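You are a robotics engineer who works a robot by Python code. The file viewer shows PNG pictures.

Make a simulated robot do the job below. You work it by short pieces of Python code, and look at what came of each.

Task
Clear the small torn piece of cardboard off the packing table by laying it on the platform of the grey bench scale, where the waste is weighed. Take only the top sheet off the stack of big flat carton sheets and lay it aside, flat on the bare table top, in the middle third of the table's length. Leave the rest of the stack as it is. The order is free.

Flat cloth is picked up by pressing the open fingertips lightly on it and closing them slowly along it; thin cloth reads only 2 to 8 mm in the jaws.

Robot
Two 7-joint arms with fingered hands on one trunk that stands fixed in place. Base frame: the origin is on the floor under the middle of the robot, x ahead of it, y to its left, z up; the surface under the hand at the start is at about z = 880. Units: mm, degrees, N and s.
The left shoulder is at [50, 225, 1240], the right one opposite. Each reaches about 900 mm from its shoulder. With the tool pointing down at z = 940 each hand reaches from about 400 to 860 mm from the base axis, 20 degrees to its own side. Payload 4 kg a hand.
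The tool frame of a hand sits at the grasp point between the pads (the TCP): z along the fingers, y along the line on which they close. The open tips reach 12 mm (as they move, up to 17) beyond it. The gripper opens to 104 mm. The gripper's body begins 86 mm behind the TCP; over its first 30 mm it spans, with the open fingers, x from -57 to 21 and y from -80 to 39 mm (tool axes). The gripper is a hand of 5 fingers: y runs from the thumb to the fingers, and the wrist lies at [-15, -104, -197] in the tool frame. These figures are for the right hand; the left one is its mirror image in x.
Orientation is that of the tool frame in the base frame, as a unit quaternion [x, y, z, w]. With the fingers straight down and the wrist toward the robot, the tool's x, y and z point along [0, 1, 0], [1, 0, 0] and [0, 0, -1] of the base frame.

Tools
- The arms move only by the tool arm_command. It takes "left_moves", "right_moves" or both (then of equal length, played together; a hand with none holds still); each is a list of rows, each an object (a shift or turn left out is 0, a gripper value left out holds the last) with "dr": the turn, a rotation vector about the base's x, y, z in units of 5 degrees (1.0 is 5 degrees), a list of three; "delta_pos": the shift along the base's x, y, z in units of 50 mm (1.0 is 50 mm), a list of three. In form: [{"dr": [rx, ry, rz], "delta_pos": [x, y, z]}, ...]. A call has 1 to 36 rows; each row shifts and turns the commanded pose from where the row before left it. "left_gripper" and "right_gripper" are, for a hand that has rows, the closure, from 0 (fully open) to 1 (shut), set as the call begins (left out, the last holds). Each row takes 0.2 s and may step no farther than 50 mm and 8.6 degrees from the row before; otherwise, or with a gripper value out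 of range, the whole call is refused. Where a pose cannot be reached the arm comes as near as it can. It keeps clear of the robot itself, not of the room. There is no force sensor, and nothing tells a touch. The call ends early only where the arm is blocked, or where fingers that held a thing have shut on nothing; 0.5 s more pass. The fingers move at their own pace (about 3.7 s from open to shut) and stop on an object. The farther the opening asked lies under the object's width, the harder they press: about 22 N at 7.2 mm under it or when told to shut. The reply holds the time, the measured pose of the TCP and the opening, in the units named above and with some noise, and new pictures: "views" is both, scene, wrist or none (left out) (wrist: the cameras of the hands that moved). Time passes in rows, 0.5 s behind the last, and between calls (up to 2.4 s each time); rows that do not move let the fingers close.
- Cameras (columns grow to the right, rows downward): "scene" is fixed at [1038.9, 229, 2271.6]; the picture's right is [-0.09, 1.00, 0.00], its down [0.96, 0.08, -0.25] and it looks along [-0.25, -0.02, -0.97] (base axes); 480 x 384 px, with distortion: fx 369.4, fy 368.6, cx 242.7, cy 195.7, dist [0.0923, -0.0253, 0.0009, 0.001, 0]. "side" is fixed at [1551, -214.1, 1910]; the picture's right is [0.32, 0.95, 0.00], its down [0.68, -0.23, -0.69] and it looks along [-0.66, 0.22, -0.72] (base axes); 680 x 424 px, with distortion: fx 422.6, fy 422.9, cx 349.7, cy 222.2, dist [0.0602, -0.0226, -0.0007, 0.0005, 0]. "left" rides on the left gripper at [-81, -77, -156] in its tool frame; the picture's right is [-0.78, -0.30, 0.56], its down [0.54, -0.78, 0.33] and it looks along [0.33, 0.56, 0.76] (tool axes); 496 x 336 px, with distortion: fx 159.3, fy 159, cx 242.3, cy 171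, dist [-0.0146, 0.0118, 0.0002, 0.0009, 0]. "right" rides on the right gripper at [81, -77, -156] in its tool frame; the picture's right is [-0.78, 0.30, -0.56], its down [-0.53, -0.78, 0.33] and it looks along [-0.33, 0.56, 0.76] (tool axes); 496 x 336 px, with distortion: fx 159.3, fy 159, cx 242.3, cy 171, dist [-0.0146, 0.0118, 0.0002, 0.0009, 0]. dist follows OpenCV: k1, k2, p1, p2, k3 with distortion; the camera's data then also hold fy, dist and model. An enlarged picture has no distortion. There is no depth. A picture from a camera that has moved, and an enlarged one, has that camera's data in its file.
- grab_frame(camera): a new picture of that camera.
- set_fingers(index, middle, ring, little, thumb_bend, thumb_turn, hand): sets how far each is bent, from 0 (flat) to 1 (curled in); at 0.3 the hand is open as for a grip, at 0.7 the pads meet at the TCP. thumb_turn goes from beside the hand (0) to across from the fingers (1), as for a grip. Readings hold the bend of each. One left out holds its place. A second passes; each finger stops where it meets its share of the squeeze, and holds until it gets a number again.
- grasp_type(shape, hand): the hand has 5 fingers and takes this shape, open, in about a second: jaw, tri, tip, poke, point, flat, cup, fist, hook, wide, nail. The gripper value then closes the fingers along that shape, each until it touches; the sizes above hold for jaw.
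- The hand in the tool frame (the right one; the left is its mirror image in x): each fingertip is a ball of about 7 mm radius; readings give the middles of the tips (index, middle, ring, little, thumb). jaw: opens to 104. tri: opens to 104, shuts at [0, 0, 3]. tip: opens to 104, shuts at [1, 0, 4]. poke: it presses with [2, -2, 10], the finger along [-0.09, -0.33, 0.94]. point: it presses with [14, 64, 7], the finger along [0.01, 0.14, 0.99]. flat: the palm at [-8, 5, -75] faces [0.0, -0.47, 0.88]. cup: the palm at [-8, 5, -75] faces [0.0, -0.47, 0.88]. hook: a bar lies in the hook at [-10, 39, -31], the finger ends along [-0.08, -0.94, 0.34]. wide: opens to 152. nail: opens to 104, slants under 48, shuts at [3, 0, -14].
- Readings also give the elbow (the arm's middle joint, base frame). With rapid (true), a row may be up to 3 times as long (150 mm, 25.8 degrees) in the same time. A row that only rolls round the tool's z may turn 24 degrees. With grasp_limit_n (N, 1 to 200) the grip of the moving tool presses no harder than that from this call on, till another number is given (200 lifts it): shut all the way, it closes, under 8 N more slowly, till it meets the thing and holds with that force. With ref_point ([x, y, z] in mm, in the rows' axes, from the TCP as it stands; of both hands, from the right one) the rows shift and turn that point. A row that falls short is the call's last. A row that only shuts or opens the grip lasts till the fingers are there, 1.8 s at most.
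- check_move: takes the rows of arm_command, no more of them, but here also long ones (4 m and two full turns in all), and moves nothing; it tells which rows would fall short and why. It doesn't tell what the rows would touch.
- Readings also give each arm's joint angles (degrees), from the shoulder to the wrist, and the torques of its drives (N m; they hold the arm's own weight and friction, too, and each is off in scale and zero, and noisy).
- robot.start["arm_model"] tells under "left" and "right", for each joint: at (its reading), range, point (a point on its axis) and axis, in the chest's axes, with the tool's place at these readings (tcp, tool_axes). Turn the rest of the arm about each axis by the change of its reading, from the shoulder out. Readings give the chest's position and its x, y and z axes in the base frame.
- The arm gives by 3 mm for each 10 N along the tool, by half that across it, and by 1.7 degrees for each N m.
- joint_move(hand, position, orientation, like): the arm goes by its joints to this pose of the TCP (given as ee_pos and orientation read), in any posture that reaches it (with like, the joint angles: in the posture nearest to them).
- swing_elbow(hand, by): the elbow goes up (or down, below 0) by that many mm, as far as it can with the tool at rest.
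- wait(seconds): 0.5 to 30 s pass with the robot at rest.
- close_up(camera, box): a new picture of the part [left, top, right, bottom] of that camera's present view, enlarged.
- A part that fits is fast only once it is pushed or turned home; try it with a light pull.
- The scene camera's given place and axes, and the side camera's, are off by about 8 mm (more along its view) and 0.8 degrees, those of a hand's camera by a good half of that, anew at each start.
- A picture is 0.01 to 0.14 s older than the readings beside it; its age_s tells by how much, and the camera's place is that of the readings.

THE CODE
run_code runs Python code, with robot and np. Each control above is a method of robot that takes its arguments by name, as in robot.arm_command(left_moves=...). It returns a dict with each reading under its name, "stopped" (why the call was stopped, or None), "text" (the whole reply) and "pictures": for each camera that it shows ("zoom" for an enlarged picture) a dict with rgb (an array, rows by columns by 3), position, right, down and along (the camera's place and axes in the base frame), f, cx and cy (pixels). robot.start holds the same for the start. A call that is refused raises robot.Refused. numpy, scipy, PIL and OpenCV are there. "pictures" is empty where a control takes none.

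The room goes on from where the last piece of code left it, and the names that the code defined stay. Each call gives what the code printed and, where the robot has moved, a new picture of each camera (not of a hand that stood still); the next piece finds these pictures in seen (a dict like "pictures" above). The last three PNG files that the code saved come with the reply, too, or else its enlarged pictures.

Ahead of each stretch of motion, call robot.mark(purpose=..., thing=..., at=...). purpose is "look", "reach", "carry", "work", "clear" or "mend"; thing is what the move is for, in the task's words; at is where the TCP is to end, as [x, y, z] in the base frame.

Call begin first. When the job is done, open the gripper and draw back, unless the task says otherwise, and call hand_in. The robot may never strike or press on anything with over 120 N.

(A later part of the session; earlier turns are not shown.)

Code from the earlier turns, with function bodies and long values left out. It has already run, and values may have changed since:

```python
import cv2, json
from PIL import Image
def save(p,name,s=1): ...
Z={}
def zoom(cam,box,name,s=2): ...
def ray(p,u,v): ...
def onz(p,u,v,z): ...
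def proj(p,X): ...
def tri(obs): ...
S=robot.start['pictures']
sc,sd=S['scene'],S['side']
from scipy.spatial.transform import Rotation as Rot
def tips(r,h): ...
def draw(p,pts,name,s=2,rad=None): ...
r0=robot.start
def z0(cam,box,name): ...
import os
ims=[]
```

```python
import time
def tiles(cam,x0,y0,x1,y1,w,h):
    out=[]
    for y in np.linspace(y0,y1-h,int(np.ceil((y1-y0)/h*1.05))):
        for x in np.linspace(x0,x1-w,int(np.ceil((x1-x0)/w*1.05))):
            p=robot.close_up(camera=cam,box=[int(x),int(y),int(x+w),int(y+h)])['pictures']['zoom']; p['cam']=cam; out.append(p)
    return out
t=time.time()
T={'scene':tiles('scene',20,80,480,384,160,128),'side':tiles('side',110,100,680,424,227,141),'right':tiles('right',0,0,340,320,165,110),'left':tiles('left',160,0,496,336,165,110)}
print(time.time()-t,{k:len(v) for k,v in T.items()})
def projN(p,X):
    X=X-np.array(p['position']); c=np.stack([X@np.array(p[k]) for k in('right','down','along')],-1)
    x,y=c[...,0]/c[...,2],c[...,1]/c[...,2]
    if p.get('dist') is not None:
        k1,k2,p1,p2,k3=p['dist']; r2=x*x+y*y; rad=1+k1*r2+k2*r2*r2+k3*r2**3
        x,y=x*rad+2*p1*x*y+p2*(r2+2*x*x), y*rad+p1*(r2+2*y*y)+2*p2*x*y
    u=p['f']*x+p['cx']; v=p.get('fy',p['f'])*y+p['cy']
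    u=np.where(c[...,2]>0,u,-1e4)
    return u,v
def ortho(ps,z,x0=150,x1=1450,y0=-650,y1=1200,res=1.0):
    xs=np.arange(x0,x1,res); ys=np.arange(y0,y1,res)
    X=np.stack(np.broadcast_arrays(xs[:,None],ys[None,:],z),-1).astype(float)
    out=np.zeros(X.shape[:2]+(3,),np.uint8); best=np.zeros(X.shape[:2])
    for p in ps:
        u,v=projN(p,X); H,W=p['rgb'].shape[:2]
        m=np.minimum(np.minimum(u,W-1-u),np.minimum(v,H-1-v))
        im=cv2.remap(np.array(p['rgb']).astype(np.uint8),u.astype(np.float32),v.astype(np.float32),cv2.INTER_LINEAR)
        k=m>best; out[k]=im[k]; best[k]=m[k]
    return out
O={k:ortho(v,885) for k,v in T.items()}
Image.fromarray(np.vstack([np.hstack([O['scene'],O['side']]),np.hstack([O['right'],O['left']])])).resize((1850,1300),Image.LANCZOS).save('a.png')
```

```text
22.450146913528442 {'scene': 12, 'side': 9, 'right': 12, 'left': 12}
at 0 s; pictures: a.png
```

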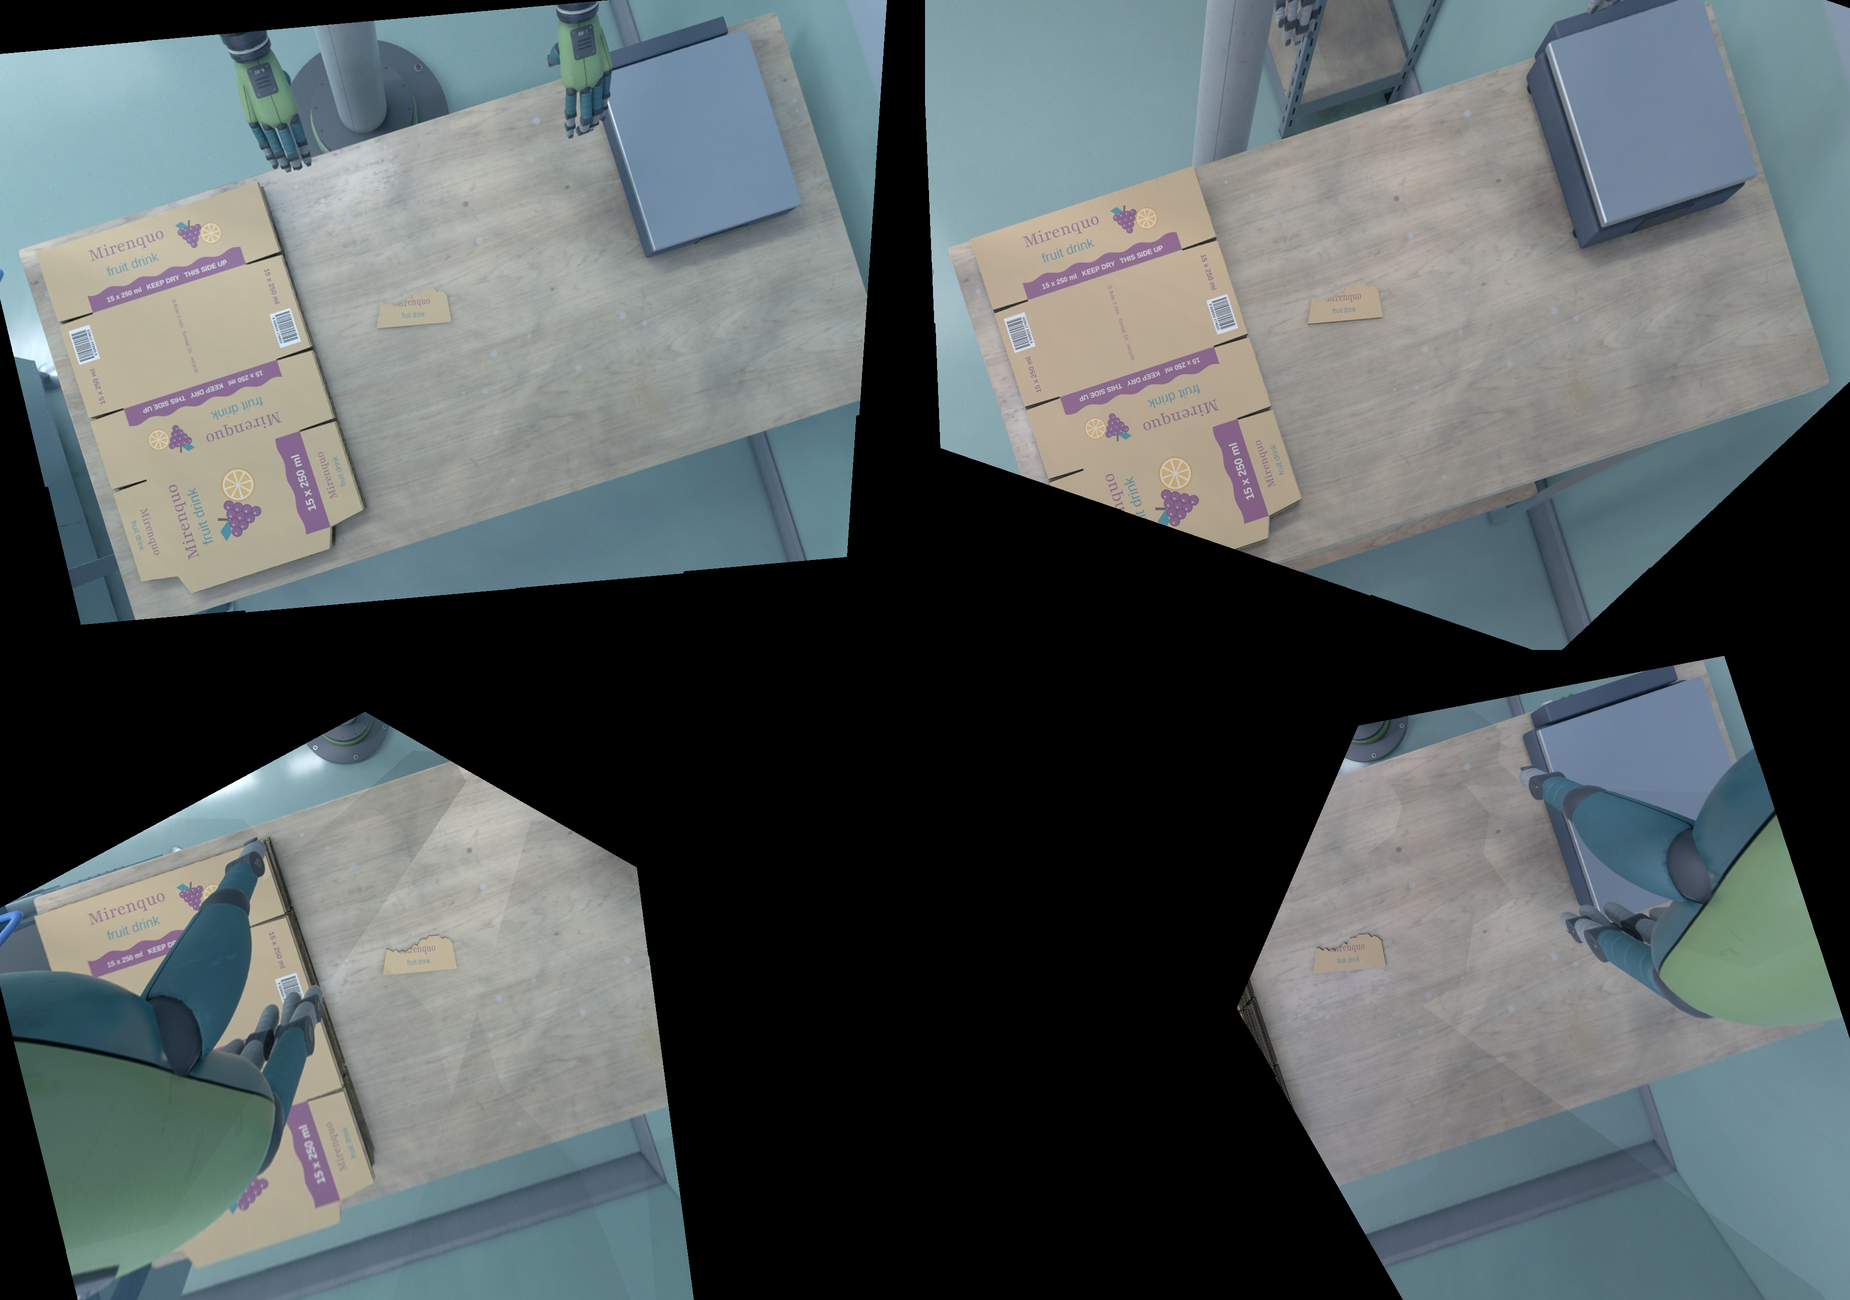

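```python
from scipy.optimize import least_squares
def hp(im):
    g=cv2.cvtColor(im,cv2.COLOR_RGB2GRAY).astype(np.float32)
    return cv2.GaussianBlur(g,(0,0),1.2)-cv2.GaussianBlur(g,(0,0),8)
O2={k:ortho(v,915) for k,v in T.items()}
def matches(O,z,poly,step=50,hw=30,sr=36,th=0.7):
    H={k:hp(v) for k,v in O.items()}; out=[]
    poly=np.array(poly,np.float32)
    for r in range(80,1220,step):
        for c in range(80,1770,step):
            if cv2.pointPolygonTest(poly,(c,r),True)<hw*1.2: continue
            t=H['side'][r-hw:r+hw+1,c-hw:c+hw+1]
            if (O['side'][r-hw-10:r+hw+11,c-hw-10:c+hw+11].sum(2)==0).any(): continue
            ob={'side':np.array([150+r,-650+c,z],float)}
            for k in('scene','right','left'):
                a=H[k][r-hw-sr:r+hw+sr+1,c-hw-sr:c+hw+sr+1]
                m=cv2.matchTemplate(a,t,cv2.TM_CCOEFF_NORMED)
                _,mx,_,(j,i)=cv2.minMaxLoc(m)
                if mx>th and 0<i<2*sr and 0<j<2*sr:
                    di=.5*(m[i-1,j]-m[i+1,j])/(m[i-1,j]-2*m[i,j]+m[i+1,j]); dj=.5*(m[i,j-1]-m[i,j+1])/(m[i,j-1]-2*m[i,j]+m[i,j+1])
                    ob[k]=np.array([150+r+i+di-sr,-650+c+j+dj-sr,z])
            if len(ob)>1: out.append(ob)
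    return out
Mt=matches(O,885,[(580,350),(1160,160),(1300,520),(1680,420),(1780,750),(790,1080)])
Mt=[m for m in Mt if not(690<m['side'][0]<850 and 70<m['side'][1]<310)]
Ms=matches(O2,915,[(110,510),(530,370),(730,1000),(300,1150)],th=0.8)
print(len(Mt),len(Ms),{k:(sum(k in m for m in Mt),sum(k in m for m in Ms)) for k in O})
cams=['scene','side','right','left']
C0={k:np.array(S[k]['position'],float) for k in cams}
def unit(v): return v/np.linalg.norm(v,axis=-1,keepdims=True)
# fingertip observations (pixel offsets seen in the close-ups)
FT=[]
def ft(name,h,i,du,dv):
    p=Z[name]; X=tips(r0,h)[i]; u=proj(p,X)+[du,dv]; FT.append((p['cam'],X,ray(p,*u)[1]))
ft('scene_right','right',0,-14,1); ft('scene_left','left',0,-14,12)
ft('side_right','right',1,-2,-2); ft('side_left','left',0,1,-7); ft('side_left','left',4,3,-6)
ft('right_right','right',2,-1,-1);ft('right_right','right',4,1,0);ft('left_left','left',2,0,3);ft('left_left','left',4,-1,-1)
pairs=[(g,k,unit(m['side']-C0['side']),unit(m[k]-C0[k])) for g,M in enumerate((Mt,Ms)) for m in M for k in m if k!='side']
G=np.array([p[0] for p in pairs]);KK=np.array([cams.index(p[1]) for p in pairs]);D0=np.array([p[2] for p in pairs]);D1=np.array([p[3] for p in pairs])
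def res(x,full=False):
    P=x[:24].reshape(4,6); zs=x[24:26][G]
    Rm=Rot.from_rotvec(np.radians(P[:,3:])).as_matrix(); Cc=np.array([C0[k] for k in cams])+P[:,:3]
    d0=D0@Rm[1].T; X0=Cc[1]+d0*((zs-Cc[1,2])/d0[:,2])[:,None]
    d1=np.einsum('nij,nj->ni',Rm[KK],D1); X1=Cc[KK]+d1*((zs-Cc[KK,2])/d1[:,2])[:,None]
    e=(X1-X0)[:,:2]
    if full: return e
    e=e/0.7; e=np.sign(e)*np.sqrt(np.log1p(e**2))
    pr=P/np.array([[8,8,10,.7,.7,.7]]*2+[[3,3,3,.45,.45,.45]]*2)
    f=[]
    for k,X,d in FT:
        i=cams.index(k); dd=Rm[i]@d; v=X-Cc[i]; f.append((v-dd*(v@dd))/(2.5 if i<2 else 1.5))
    return np.concatenate([e.ravel(),pr.ravel(),np.ravel(f)])
sol=least_squares(res,np.r_[np.zeros(24),885,915])
np.set_printoptions(precision=2)
print(sol.x[:24].reshape(4,6),sol.x[24:]); e=res(sol.x,True); print(np.median(np.abs(e),0))
print(np.sqrt(np.diag(np.linalg.inv(sol.jac.T@sol.jac))))
```

```text
182 73 {'scene': (176, 73), 'side': (182, 73), 'right': (121, 11), 'left': (132, 2)}
[[-2.22  3.73 -2.95  0.4   0.16  0.42]
 [-5.22  2.43 -3.15  0.06 -0.33  0.16]
 [-2.25  2.75  2.98 -0.38 -0.   -0.07]
 [-0.9  -4.24  6.57 -0.08  0.1  -0.27]] [880.63 916.68]
[0.14 0.23]
[2.25 1.66 2.92 0.04 0.06 0.13 3.44 2.65 1.97 0.02 0.02 0.13 0.82 0.83
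 0.9  0.02 0.02 0.13 0.75 0.82 0.92 0.02 0.03 0.13 1.59 1.51]
at 0 s; pictures: none, as the robot has not moved
```

```python
CP=sol.x[:24].reshape(4,6).copy()
def axes(p): return np.array([p['right'],p['down'],p['along']],float).T
CORR={}
for i,k in enumerate(cams):
    A=axes(S[k]); CORR[k]=(A.T@CP[i,:3],A.T@Rot.from_rotvec(np.radians(CP[i,3:])).as_matrix()@A)
def cor(p,cam=None):
    cam=cam or p['cam']; A=axes(p); q=dict(p); dp,dR=CORR[cam]
    q['position']=np.array(p['position'])+A@dp; B=A@dR
    q['right'],q['down'],q['along']=B.T; q['cam']=cam
    return q
TC={k:[cor(p) for p in v] for k,v in T.items()}
Image.fromarray(ortho(TC['scene'],916.5)).save('a.png')
Image.fromarray(ortho(TC['side'],880.5)).save('b.png')
Image.fromarray(ortho(TC['scene'],880.5)).save('c.png')
for n,c in (('c_scrap','scene'),('s_scrap','side'),('r_scrap','right'),('l_scrap','left')): Z[n]['cam']=c
def px(u,v,s): return ((u+.5)/s-.5,(v+.5)/s-.5)
for n,o in {'A':((183,438),(301,419),(353,233),(376,67)),'B':((656,440),(684,283),(203,76),(79,214)),'C':((225,282),(267,303),(301,256),(405,136))}.items():
    print(n,tri([(cor(Z[k]),*px(*uv,s)) for k,uv,s in zip(('c_scrap','s_scrap','r_scrap','l_scrap'),o,(2,1.5,1,1))]))
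```

```text
A (array([800.43, 115.37, 882.74]), [0.2, 0.7, 0.6, 0.4])
B (array([786.91, 264.02, 883.32]), [0.4, 0.4, 0.2, 0.7])
C (array([749.02, 122.64, 883.12]), [0.5, 0.3, 0.3, 0.6])
at 0 s; pictures: a.png, b.png, c.png
```

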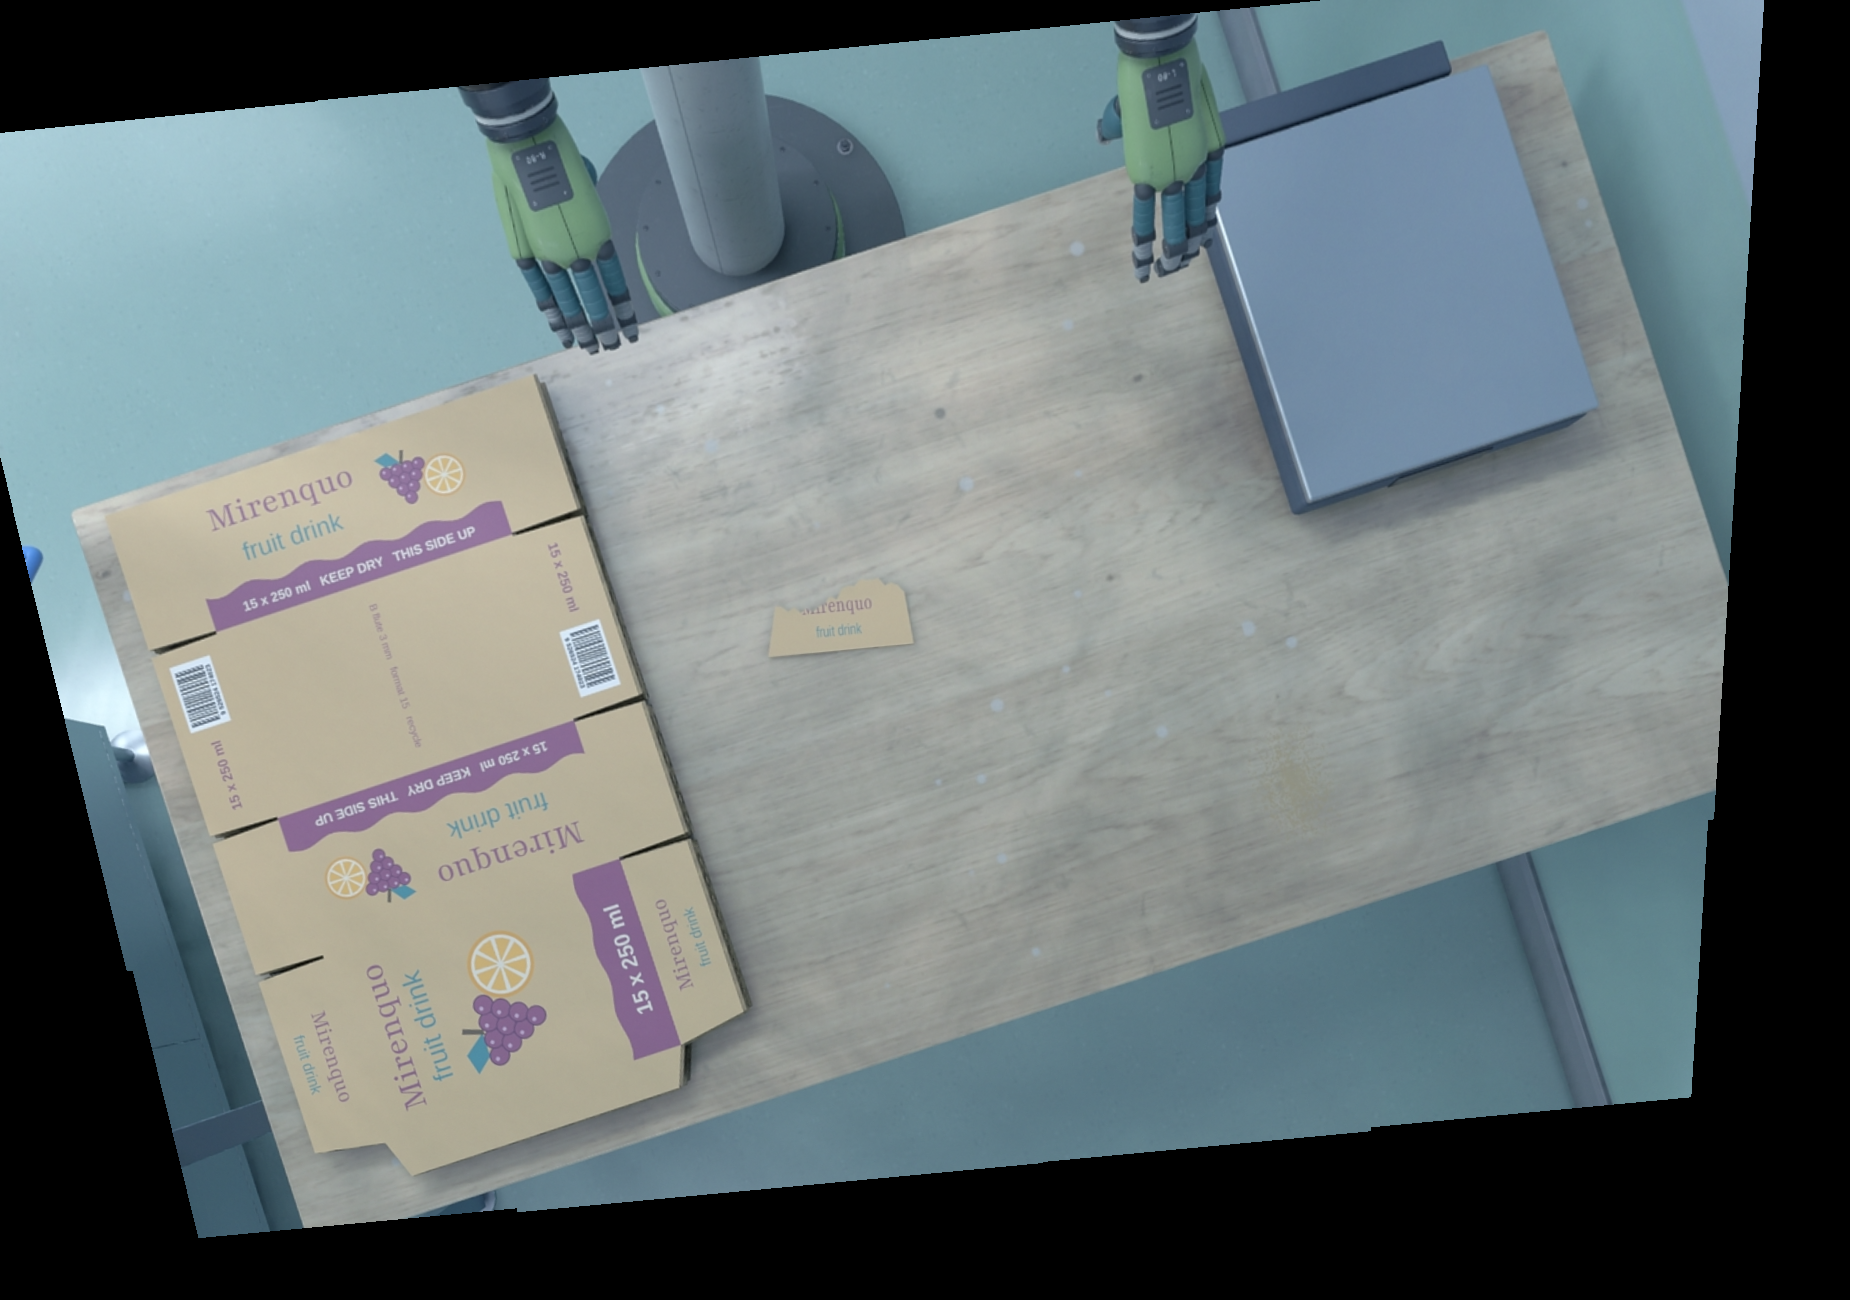

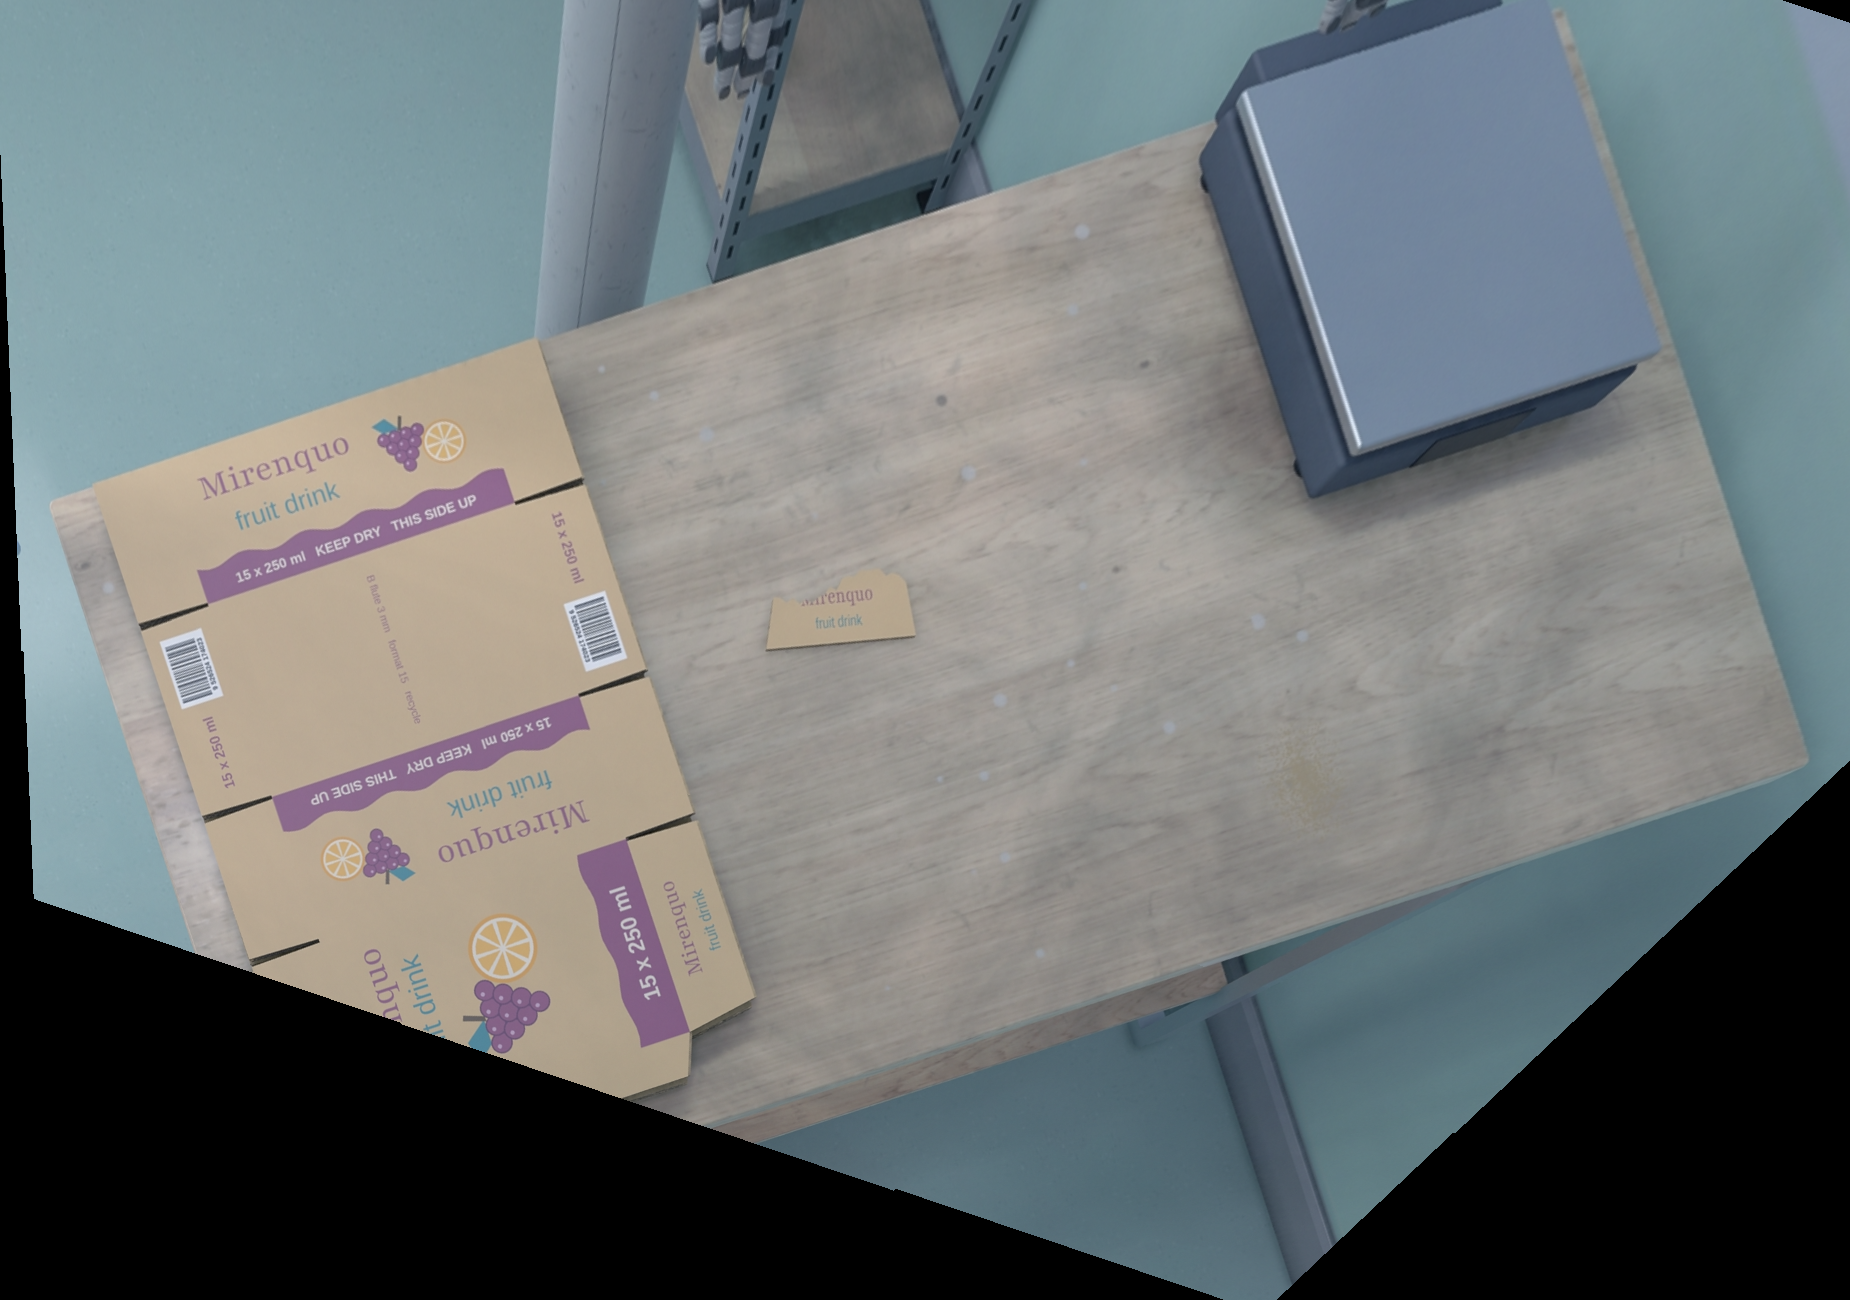

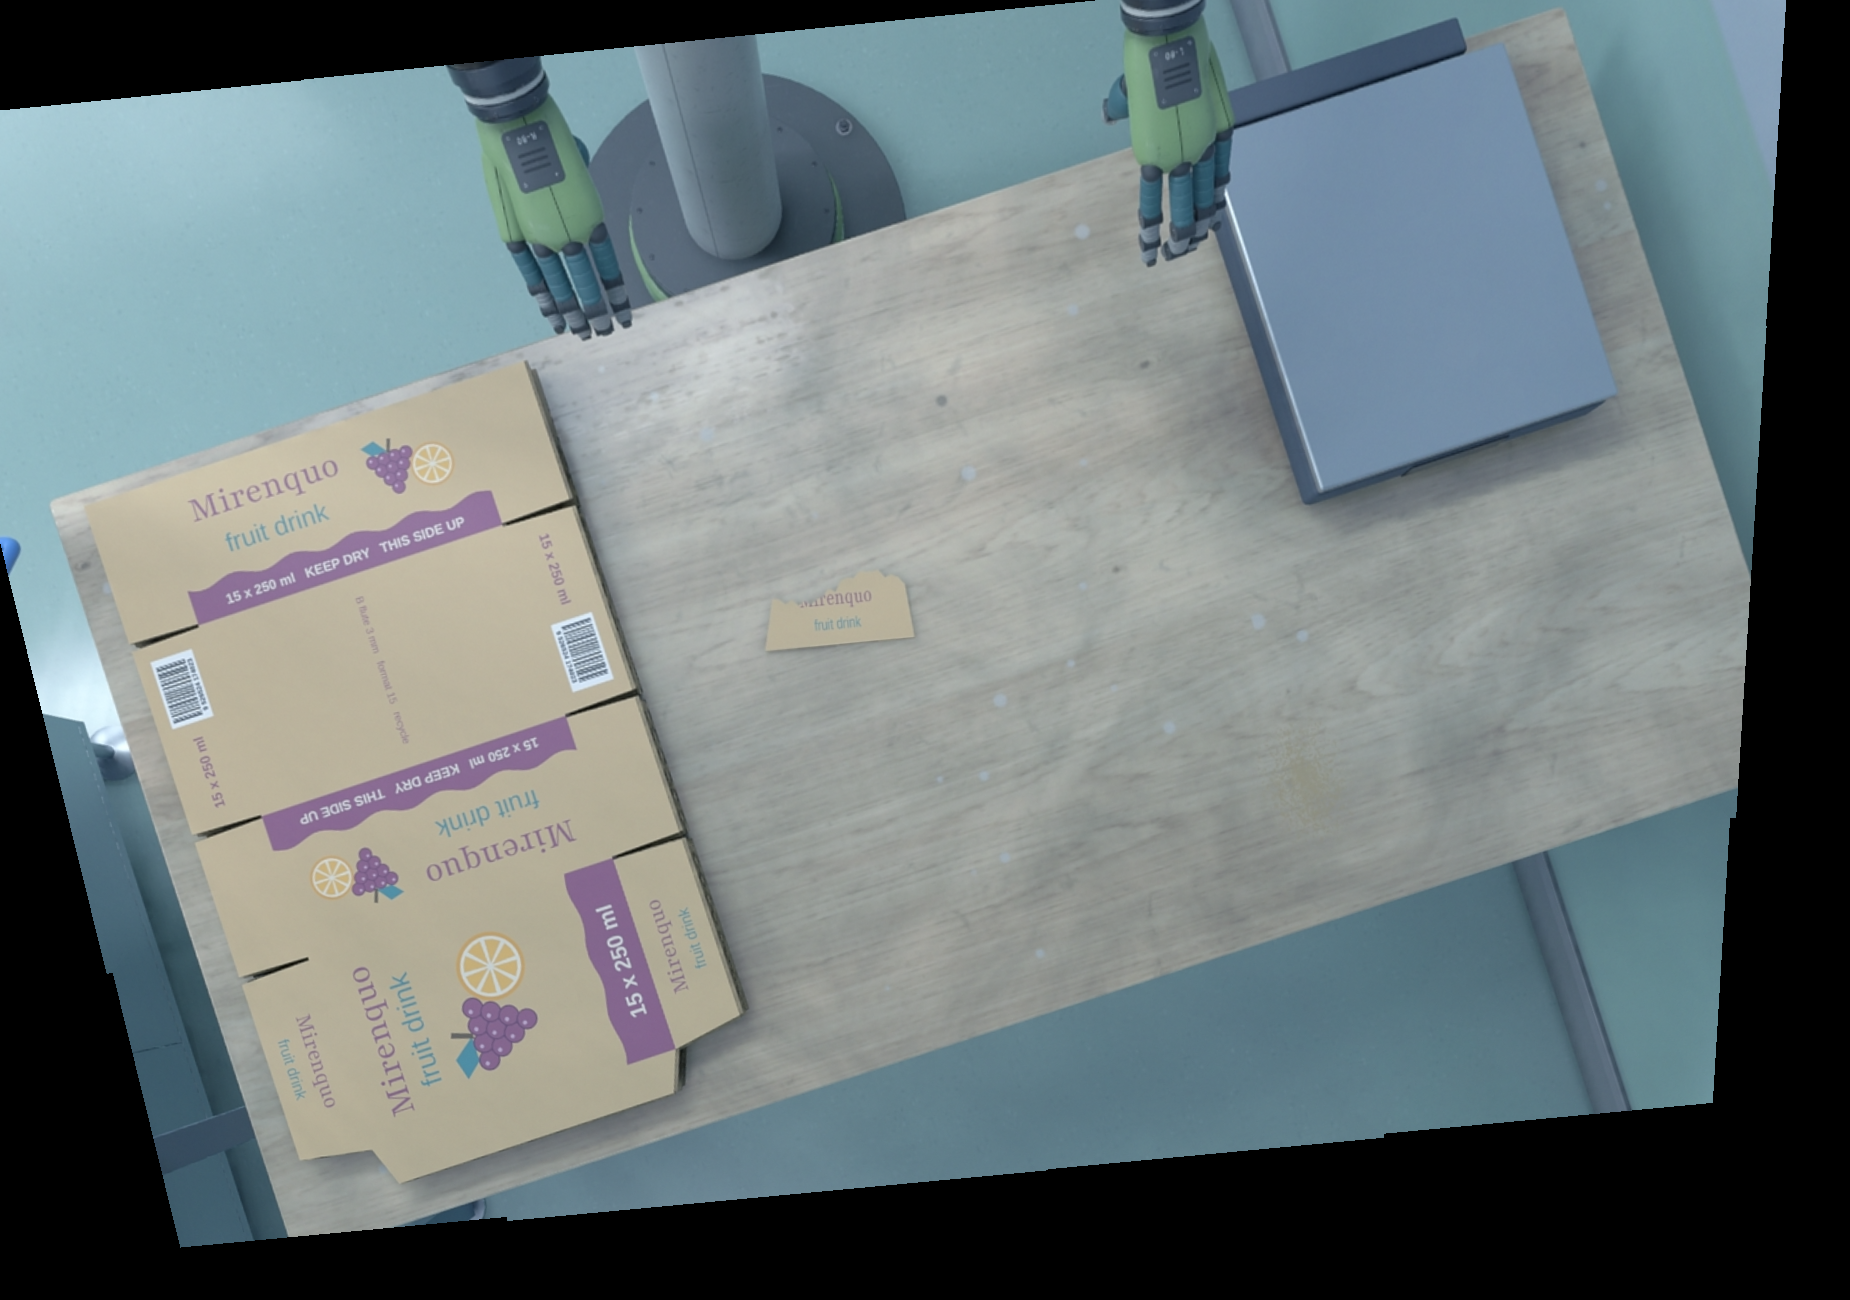

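```python
r=robot.grab_frame(camera='left'); print(r.keys()); print(r['text'])
TO=np.array([651.,-603,0]); ang=np.radians(18.04)
U=np.array([-np.sin(ang),np.cos(ang),0]); V=np.array([np.cos(ang),np.sin(ang),0]); W=np.array([0,0,1.])
def tb(u,v,z): return TO+u*U+v*V+z*W
def bt(X): X=np.array(X)-TO; return np.stack([X@U,X@V,X@W],-1)
pc=cor(Z['c_scrap'])
SCR=np.array([onz(pc,*px(u,v,2),883.2) for u,v in [(183,438),(225,282),(243,285),(263,301),(282,290),(301,309),(322,300),(343,307),(362,288),(385,284),(404,268),(422,277),(442,243),(480,241),(500,226),(560,226),(580,250),(600,242),(620,252),(640,273),(656,439)]])
print(SCR)
zoom('side',[420,95,570,200],'s_scale',1.5); Z['s_scale']['cam']='side'; Z['c_scale']['cam']='scene'
def Rdown(yaw):
    a=np.radians(yaw); y=np.array([np.cos(a),np.sin(a),0]); z=np.array([0,0,-1.]); return np.array([np.cross(y,z),y,z]).T
def row(p0,R0,p1,R1):
    return {'delta_pos':[float(a) for a in (np.array(p1)-p0)/50],'dr':[float(a) for a in np.degrees(Rot.from_matrix(R1@R0.T).as_rotvec())/5]}
def pose(r,h): return np.array(r[h+'_ee_pos'],float),Rot.from_quat(r[h+'_orientation']).as_matrix()
pl,Rl=pose(r0,'left')
c=robot.check_move(left_moves=[row(pl,Rl,[775,157,930],Rdown(5.2)),row(np.array([775,157,930]),Rdown(5.2),[775,157,872],Rdown(5.2))])
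print(c)
```

```text
dict_keys(['stopped', 'text', 'taken', 'pictures'])
taken
[[800.46 115.57 883.2 ]
 [749.13 123.18 883.2 ]
 [749.55 129.   883.2 ]
 [754.11 135.91 883.2 ]
 [749.97 141.55 883.2 ]
 [755.53 148.23 883.2 ]
 [751.97 154.57 883.2 ]
 [753.59 161.47 883.2 ]
 [746.86 166.85 883.2 ]
 [744.86 174.02 883.2 ]
 [739.08 179.52 883.2 ]
 [741.45 185.53 883.2 ]
 [729.78 190.78 883.2 ]
 [727.96 202.81 883.2 ]
 [722.45 208.71 883.2 ]
 [720.59 227.82 883.2 ]
 [727.8  234.91 883.2 ]
 [724.58 241.04 883.2 ]
 [727.22 247.69 883.2 ]
 [733.43 254.66 883.2 ]
 [786.39 264.4  883.2 ]]
s_scale (423, 680, 3) {'f': 1713.3, 'cx': -241.3, 'cy': 511.5}
{'stopped': None, 'text': 'every row is in reach\nleft fingertips at the last pose, as now bent (base frame): [[834.0, 155.0, 868.0], [834.0, 172.0, 867.0], [833.0, 189.0, 871.0], [829.0, 204.0, 890.0], [717.0, 151.0, 869.0]]', 'every row is in reach': '', 'left fingertips at the last pose, as now bent (base frame)': [[834.0, 155.0, 868.0], [834.0, 172.0, 867.0], [833.0, 189.0, 871.0], [829.0, 204.0, 890.0], [717.0, 151.0, 869.0]], 'pictures': {}}
at 0 s; pictures: scene, side, s_scale.png
```

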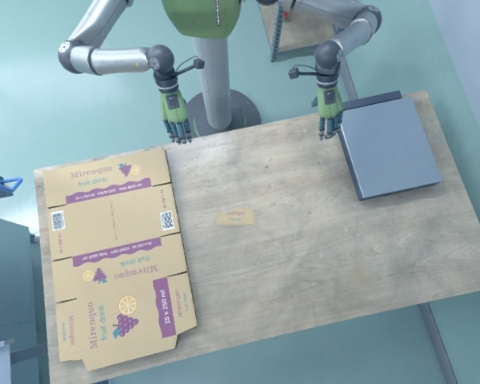

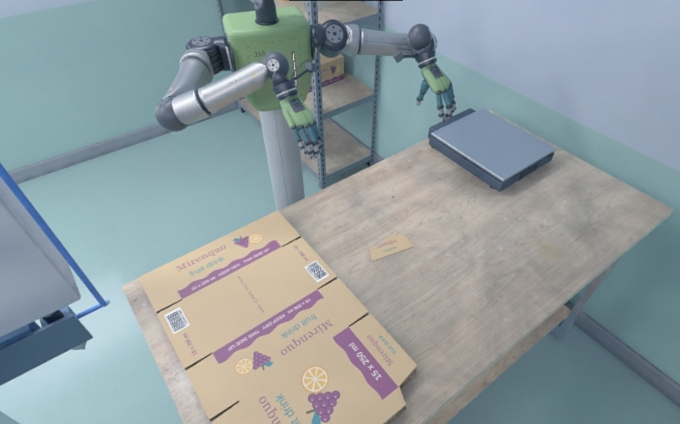

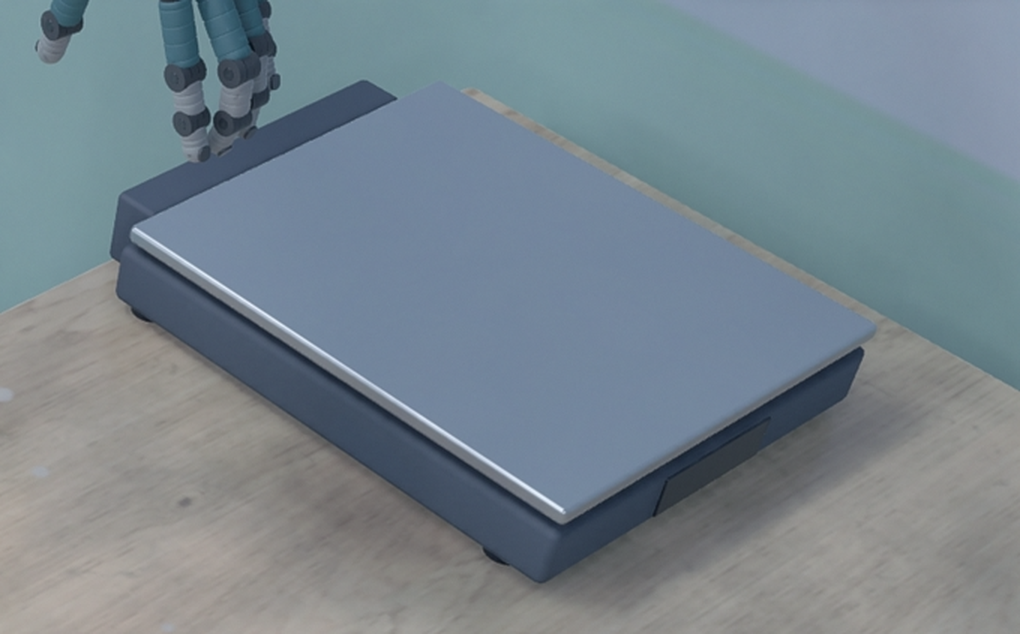

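```python
cs,ss=cor(Z['c_scale']),cor(Z['s_scale'])
PL=[]
for a,b in (((338,693),(565,511)),((779,593),(874,325)),((603,104),(441,82))):
    X,e=tri([(cs,*px(*a,2)),(ss,*px(*b,1.5))]); print(X,e,bt(X)); PL.append(X)
X=onz(ss,*px(135,229,1.5),np.mean(PL,0)[2]); print(X,bt(X)); PL.append(X); print('centre',np.mean(PL,0))
from scipy.spatial.transform import Slerp
from scipy.interpolate import CubicSpline, PchipInterpolator
CMD={h:pose(r0,h) for h in('left','right')}
LOG=[]
def ease(n,a=True,b=True):
    w=np.ones(n); k=min(3,n//2)
    for i in range(k):
        if a: w[i]=(i+1)/(k+1)
        if b: w[-1-i]=(i+1)/(k+1)
    return np.cumsum(w)/w.sum()
def path(start,wps,n=None,step=35,dstep=6,ts=None):
    P=np.array([start[0]]+[np.array(w[0],float) for w in wps]); Rs=Rot.from_matrix([start[1]]+[w[1] for w in wps])
    L=np.maximum(np.linalg.norm(np.diff(P,axis=0),axis=1)/step,np.degrees((Rs[1:]*Rs[:-1].inv()).magnitude())/dstep)+1e-6
    t=np.r_[0,np.cumsum(L)]
    if n is None: n=int(np.ceil(t[-1]*1.05))+ (3 if t[-1]>3 else 1)
    t=t/t[-1] if ts is None else np.array(ts)
    s=np.clip(ease(n),0,1); f=PchipInterpolator(t,P); sl=Slerp(t,Rs)
    return [(f(x),sl(x).as_matrix()) for x in s]
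def rows(start,ps):
    out=[];c=start
    for q in ps: out.append(row(c[0],c[1],q[0],q[1])); c=q
    return out
def show(r,h):
    p,R=pose(r,h)
    print(h,'pos',p,'err',p-CMD[h][0],'rot err',np.degrees(Rot.from_matrix(R@CMD[h][1].T).as_rotvec()),'open',r[h+'_opening'],'bend',r[h+'_bend'])
    print('  tips',r[h+'_fingertips']); print('  q',r[h+'_joint angles'],'tau',r[h+'_joint torques'],'elbow',r[h+'_elbow'])
def go(left=None,right=None,quiet=False,**kw):
    global last
    if left is not None: kw['left_moves']=rows(CMD['left'],left)
    if right is not None: kw['right_moves']=rows(CMD['right'],right)
    r=robot.arm_command(**kw); last=r; LOG.append(r)
    if r['stopped']: print('STOPPED',r['stopped'],r['text'])
    for h,ps in(('left',left),('right',right)):
        if ps is not None:
            CMD[h]=ps[-1] if not r['stopped'] else pose(r,h)
            if not quiet: show(r,h)
    return r
def chk(left=None,right=None):
    kw={}
    if left is not None: kw['left_moves']=rows(CMD['left'],left)
    if right is not None: kw['right_moves']=rows(CMD['right'],right)
    return robot.check_move(**kw)['text']
A=lambda *a:np.array(a,float)
print(chk(left=[(A(775,157,930),Rdown(5)),(A(775,157,872),Rdown(5)),(A(760,170,1000),Rdown(5)),(A(500,690,1020),Rdown(25)),(A(500,690,950),Rdown(25))]))
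```

```text
[657.62 651.39 947.47] [0.4, 0.4] [1190.67  394.75  947.47]
[567.1  927.44 949.3 ] [1.0, 1.0] [1481.18  394.17  949.3 ]
[232.65 824.27 945.24] [0.7, 0.7] [1486.66   44.21  945.24]
[327.83 542.57 947.34] [1189.33   47.47  947.34]
centre [446.3  736.42 947.34]
every row is in reach
left fingertips at the last pose, as now bent (base frame): [[556.0, 708.0, 946.0], [550.0, 724.0, 945.0], [543.0, 740.0, 949.0], [534.0, 752.0, 968.0], [447.0, 664.0, 947.0]]
at 0 s; pictures: scene, side
```

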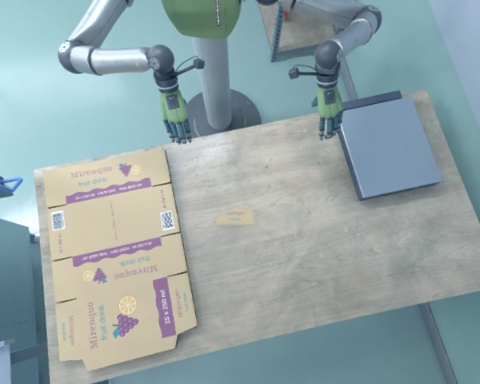

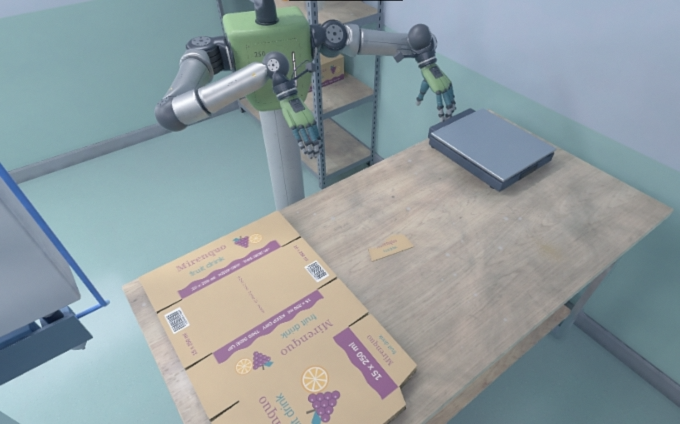

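```python
robot.mark(purpose='reach',thing='small torn piece of cardboard',at=[775,158,876])
r=robot.grasp_type(shape='nail',hand='left'); show(r,'left')
Rg=Rdown(5.4)
ps=path(CMD['left'],[(A(720,225,1000),Rdown(8)),(A(775,159,912),Rg)])
r=go(left=ps,left_gripper=0.47,views='both')
```

```text
left pos [ 469.2  434.3 1153. ] err [-0.1  0.1  0. ] rot err [0. 0. 0.] open 102.9 bend [0.31, 0.9, 0.93, 0.92, 0.3, 0.97]
  tips [[-1.1, 57.9, 3.9], [8.0, -2.2, -42.6], [25.1, -6.9, -51.5], [37.2, -8.1, -55.1], [-0.6, -58.9, 1.2]]
  q [41.4, 77.6, -15.1, 118.1, 65.2, -93.6, 45.6] tau [5.98, 6.36, 7.12, -1.08, -0.52, 0.27, 0.03] elbow [117.3, 569.1, 1192.5]
left pos [775.3 157.7 911.1] err [ 0.3 -1.3 -0.9] rot err [ 0.25 -0.07  0.28] open 55.0 bend [0.54, 0.93, 0.95, 0.96, 0.38, 1.0]
  tips [[0.4, 33.9, -8.6], [8.4, -2.2, -47.7], [24.5, -6.9, -54.9], [36.4, -7.8, -61.9], [-0.8, -34.6, -8.0]]
  q [62.5, 11.9, -48.1, 48.2, 26.9, -63.3, 33.6] tau [14.7, -0.42, 4.29, 2.76, -0.42, 0.38, 0.1] elbow [362.3, 282.9, 1091.4]
at 5 s; pictures: scene, left, side
```

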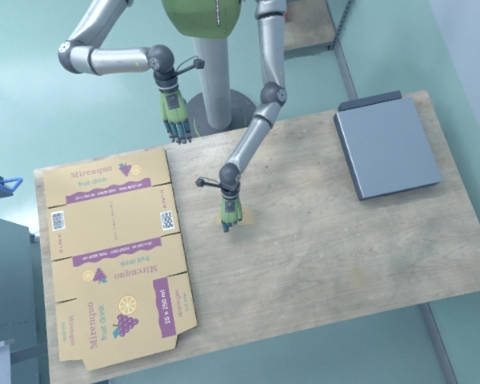

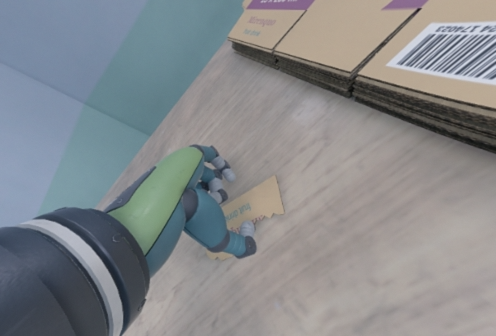

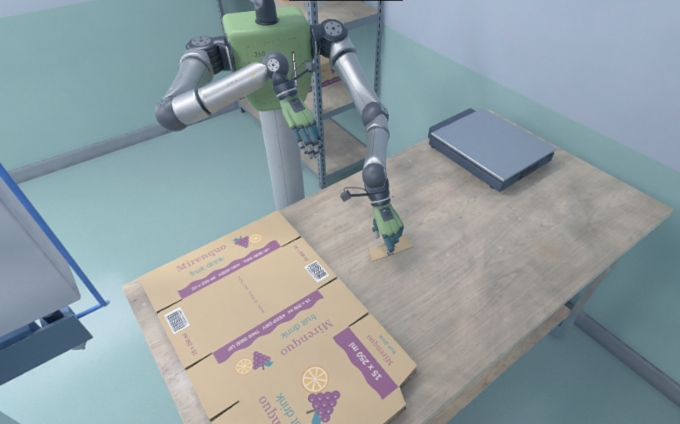

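```python
p=z0('left',[195,150,305,270],'l2'); t=tips(last,'left')[[0,4]]; print(t)
t2=t.copy(); t2[:,2]=880.5
draw(cor(p),list(SCR)+list(t)+list(t2),'a.png',2.5)
p=z0('left',[320,55,400,115],'l3'); save(p,'b.png',2.5)
p=z0('left',[220,10,300,75],'l4'); save(p,'c.png',2.5)
p=z0('left',[420,90,496,160],'l5')
```

```text
[[808.98 161.41 919.76]
 [740.94 153.45 919.04]]
at 5 s; pictures: a.png, b.png, c.png
```

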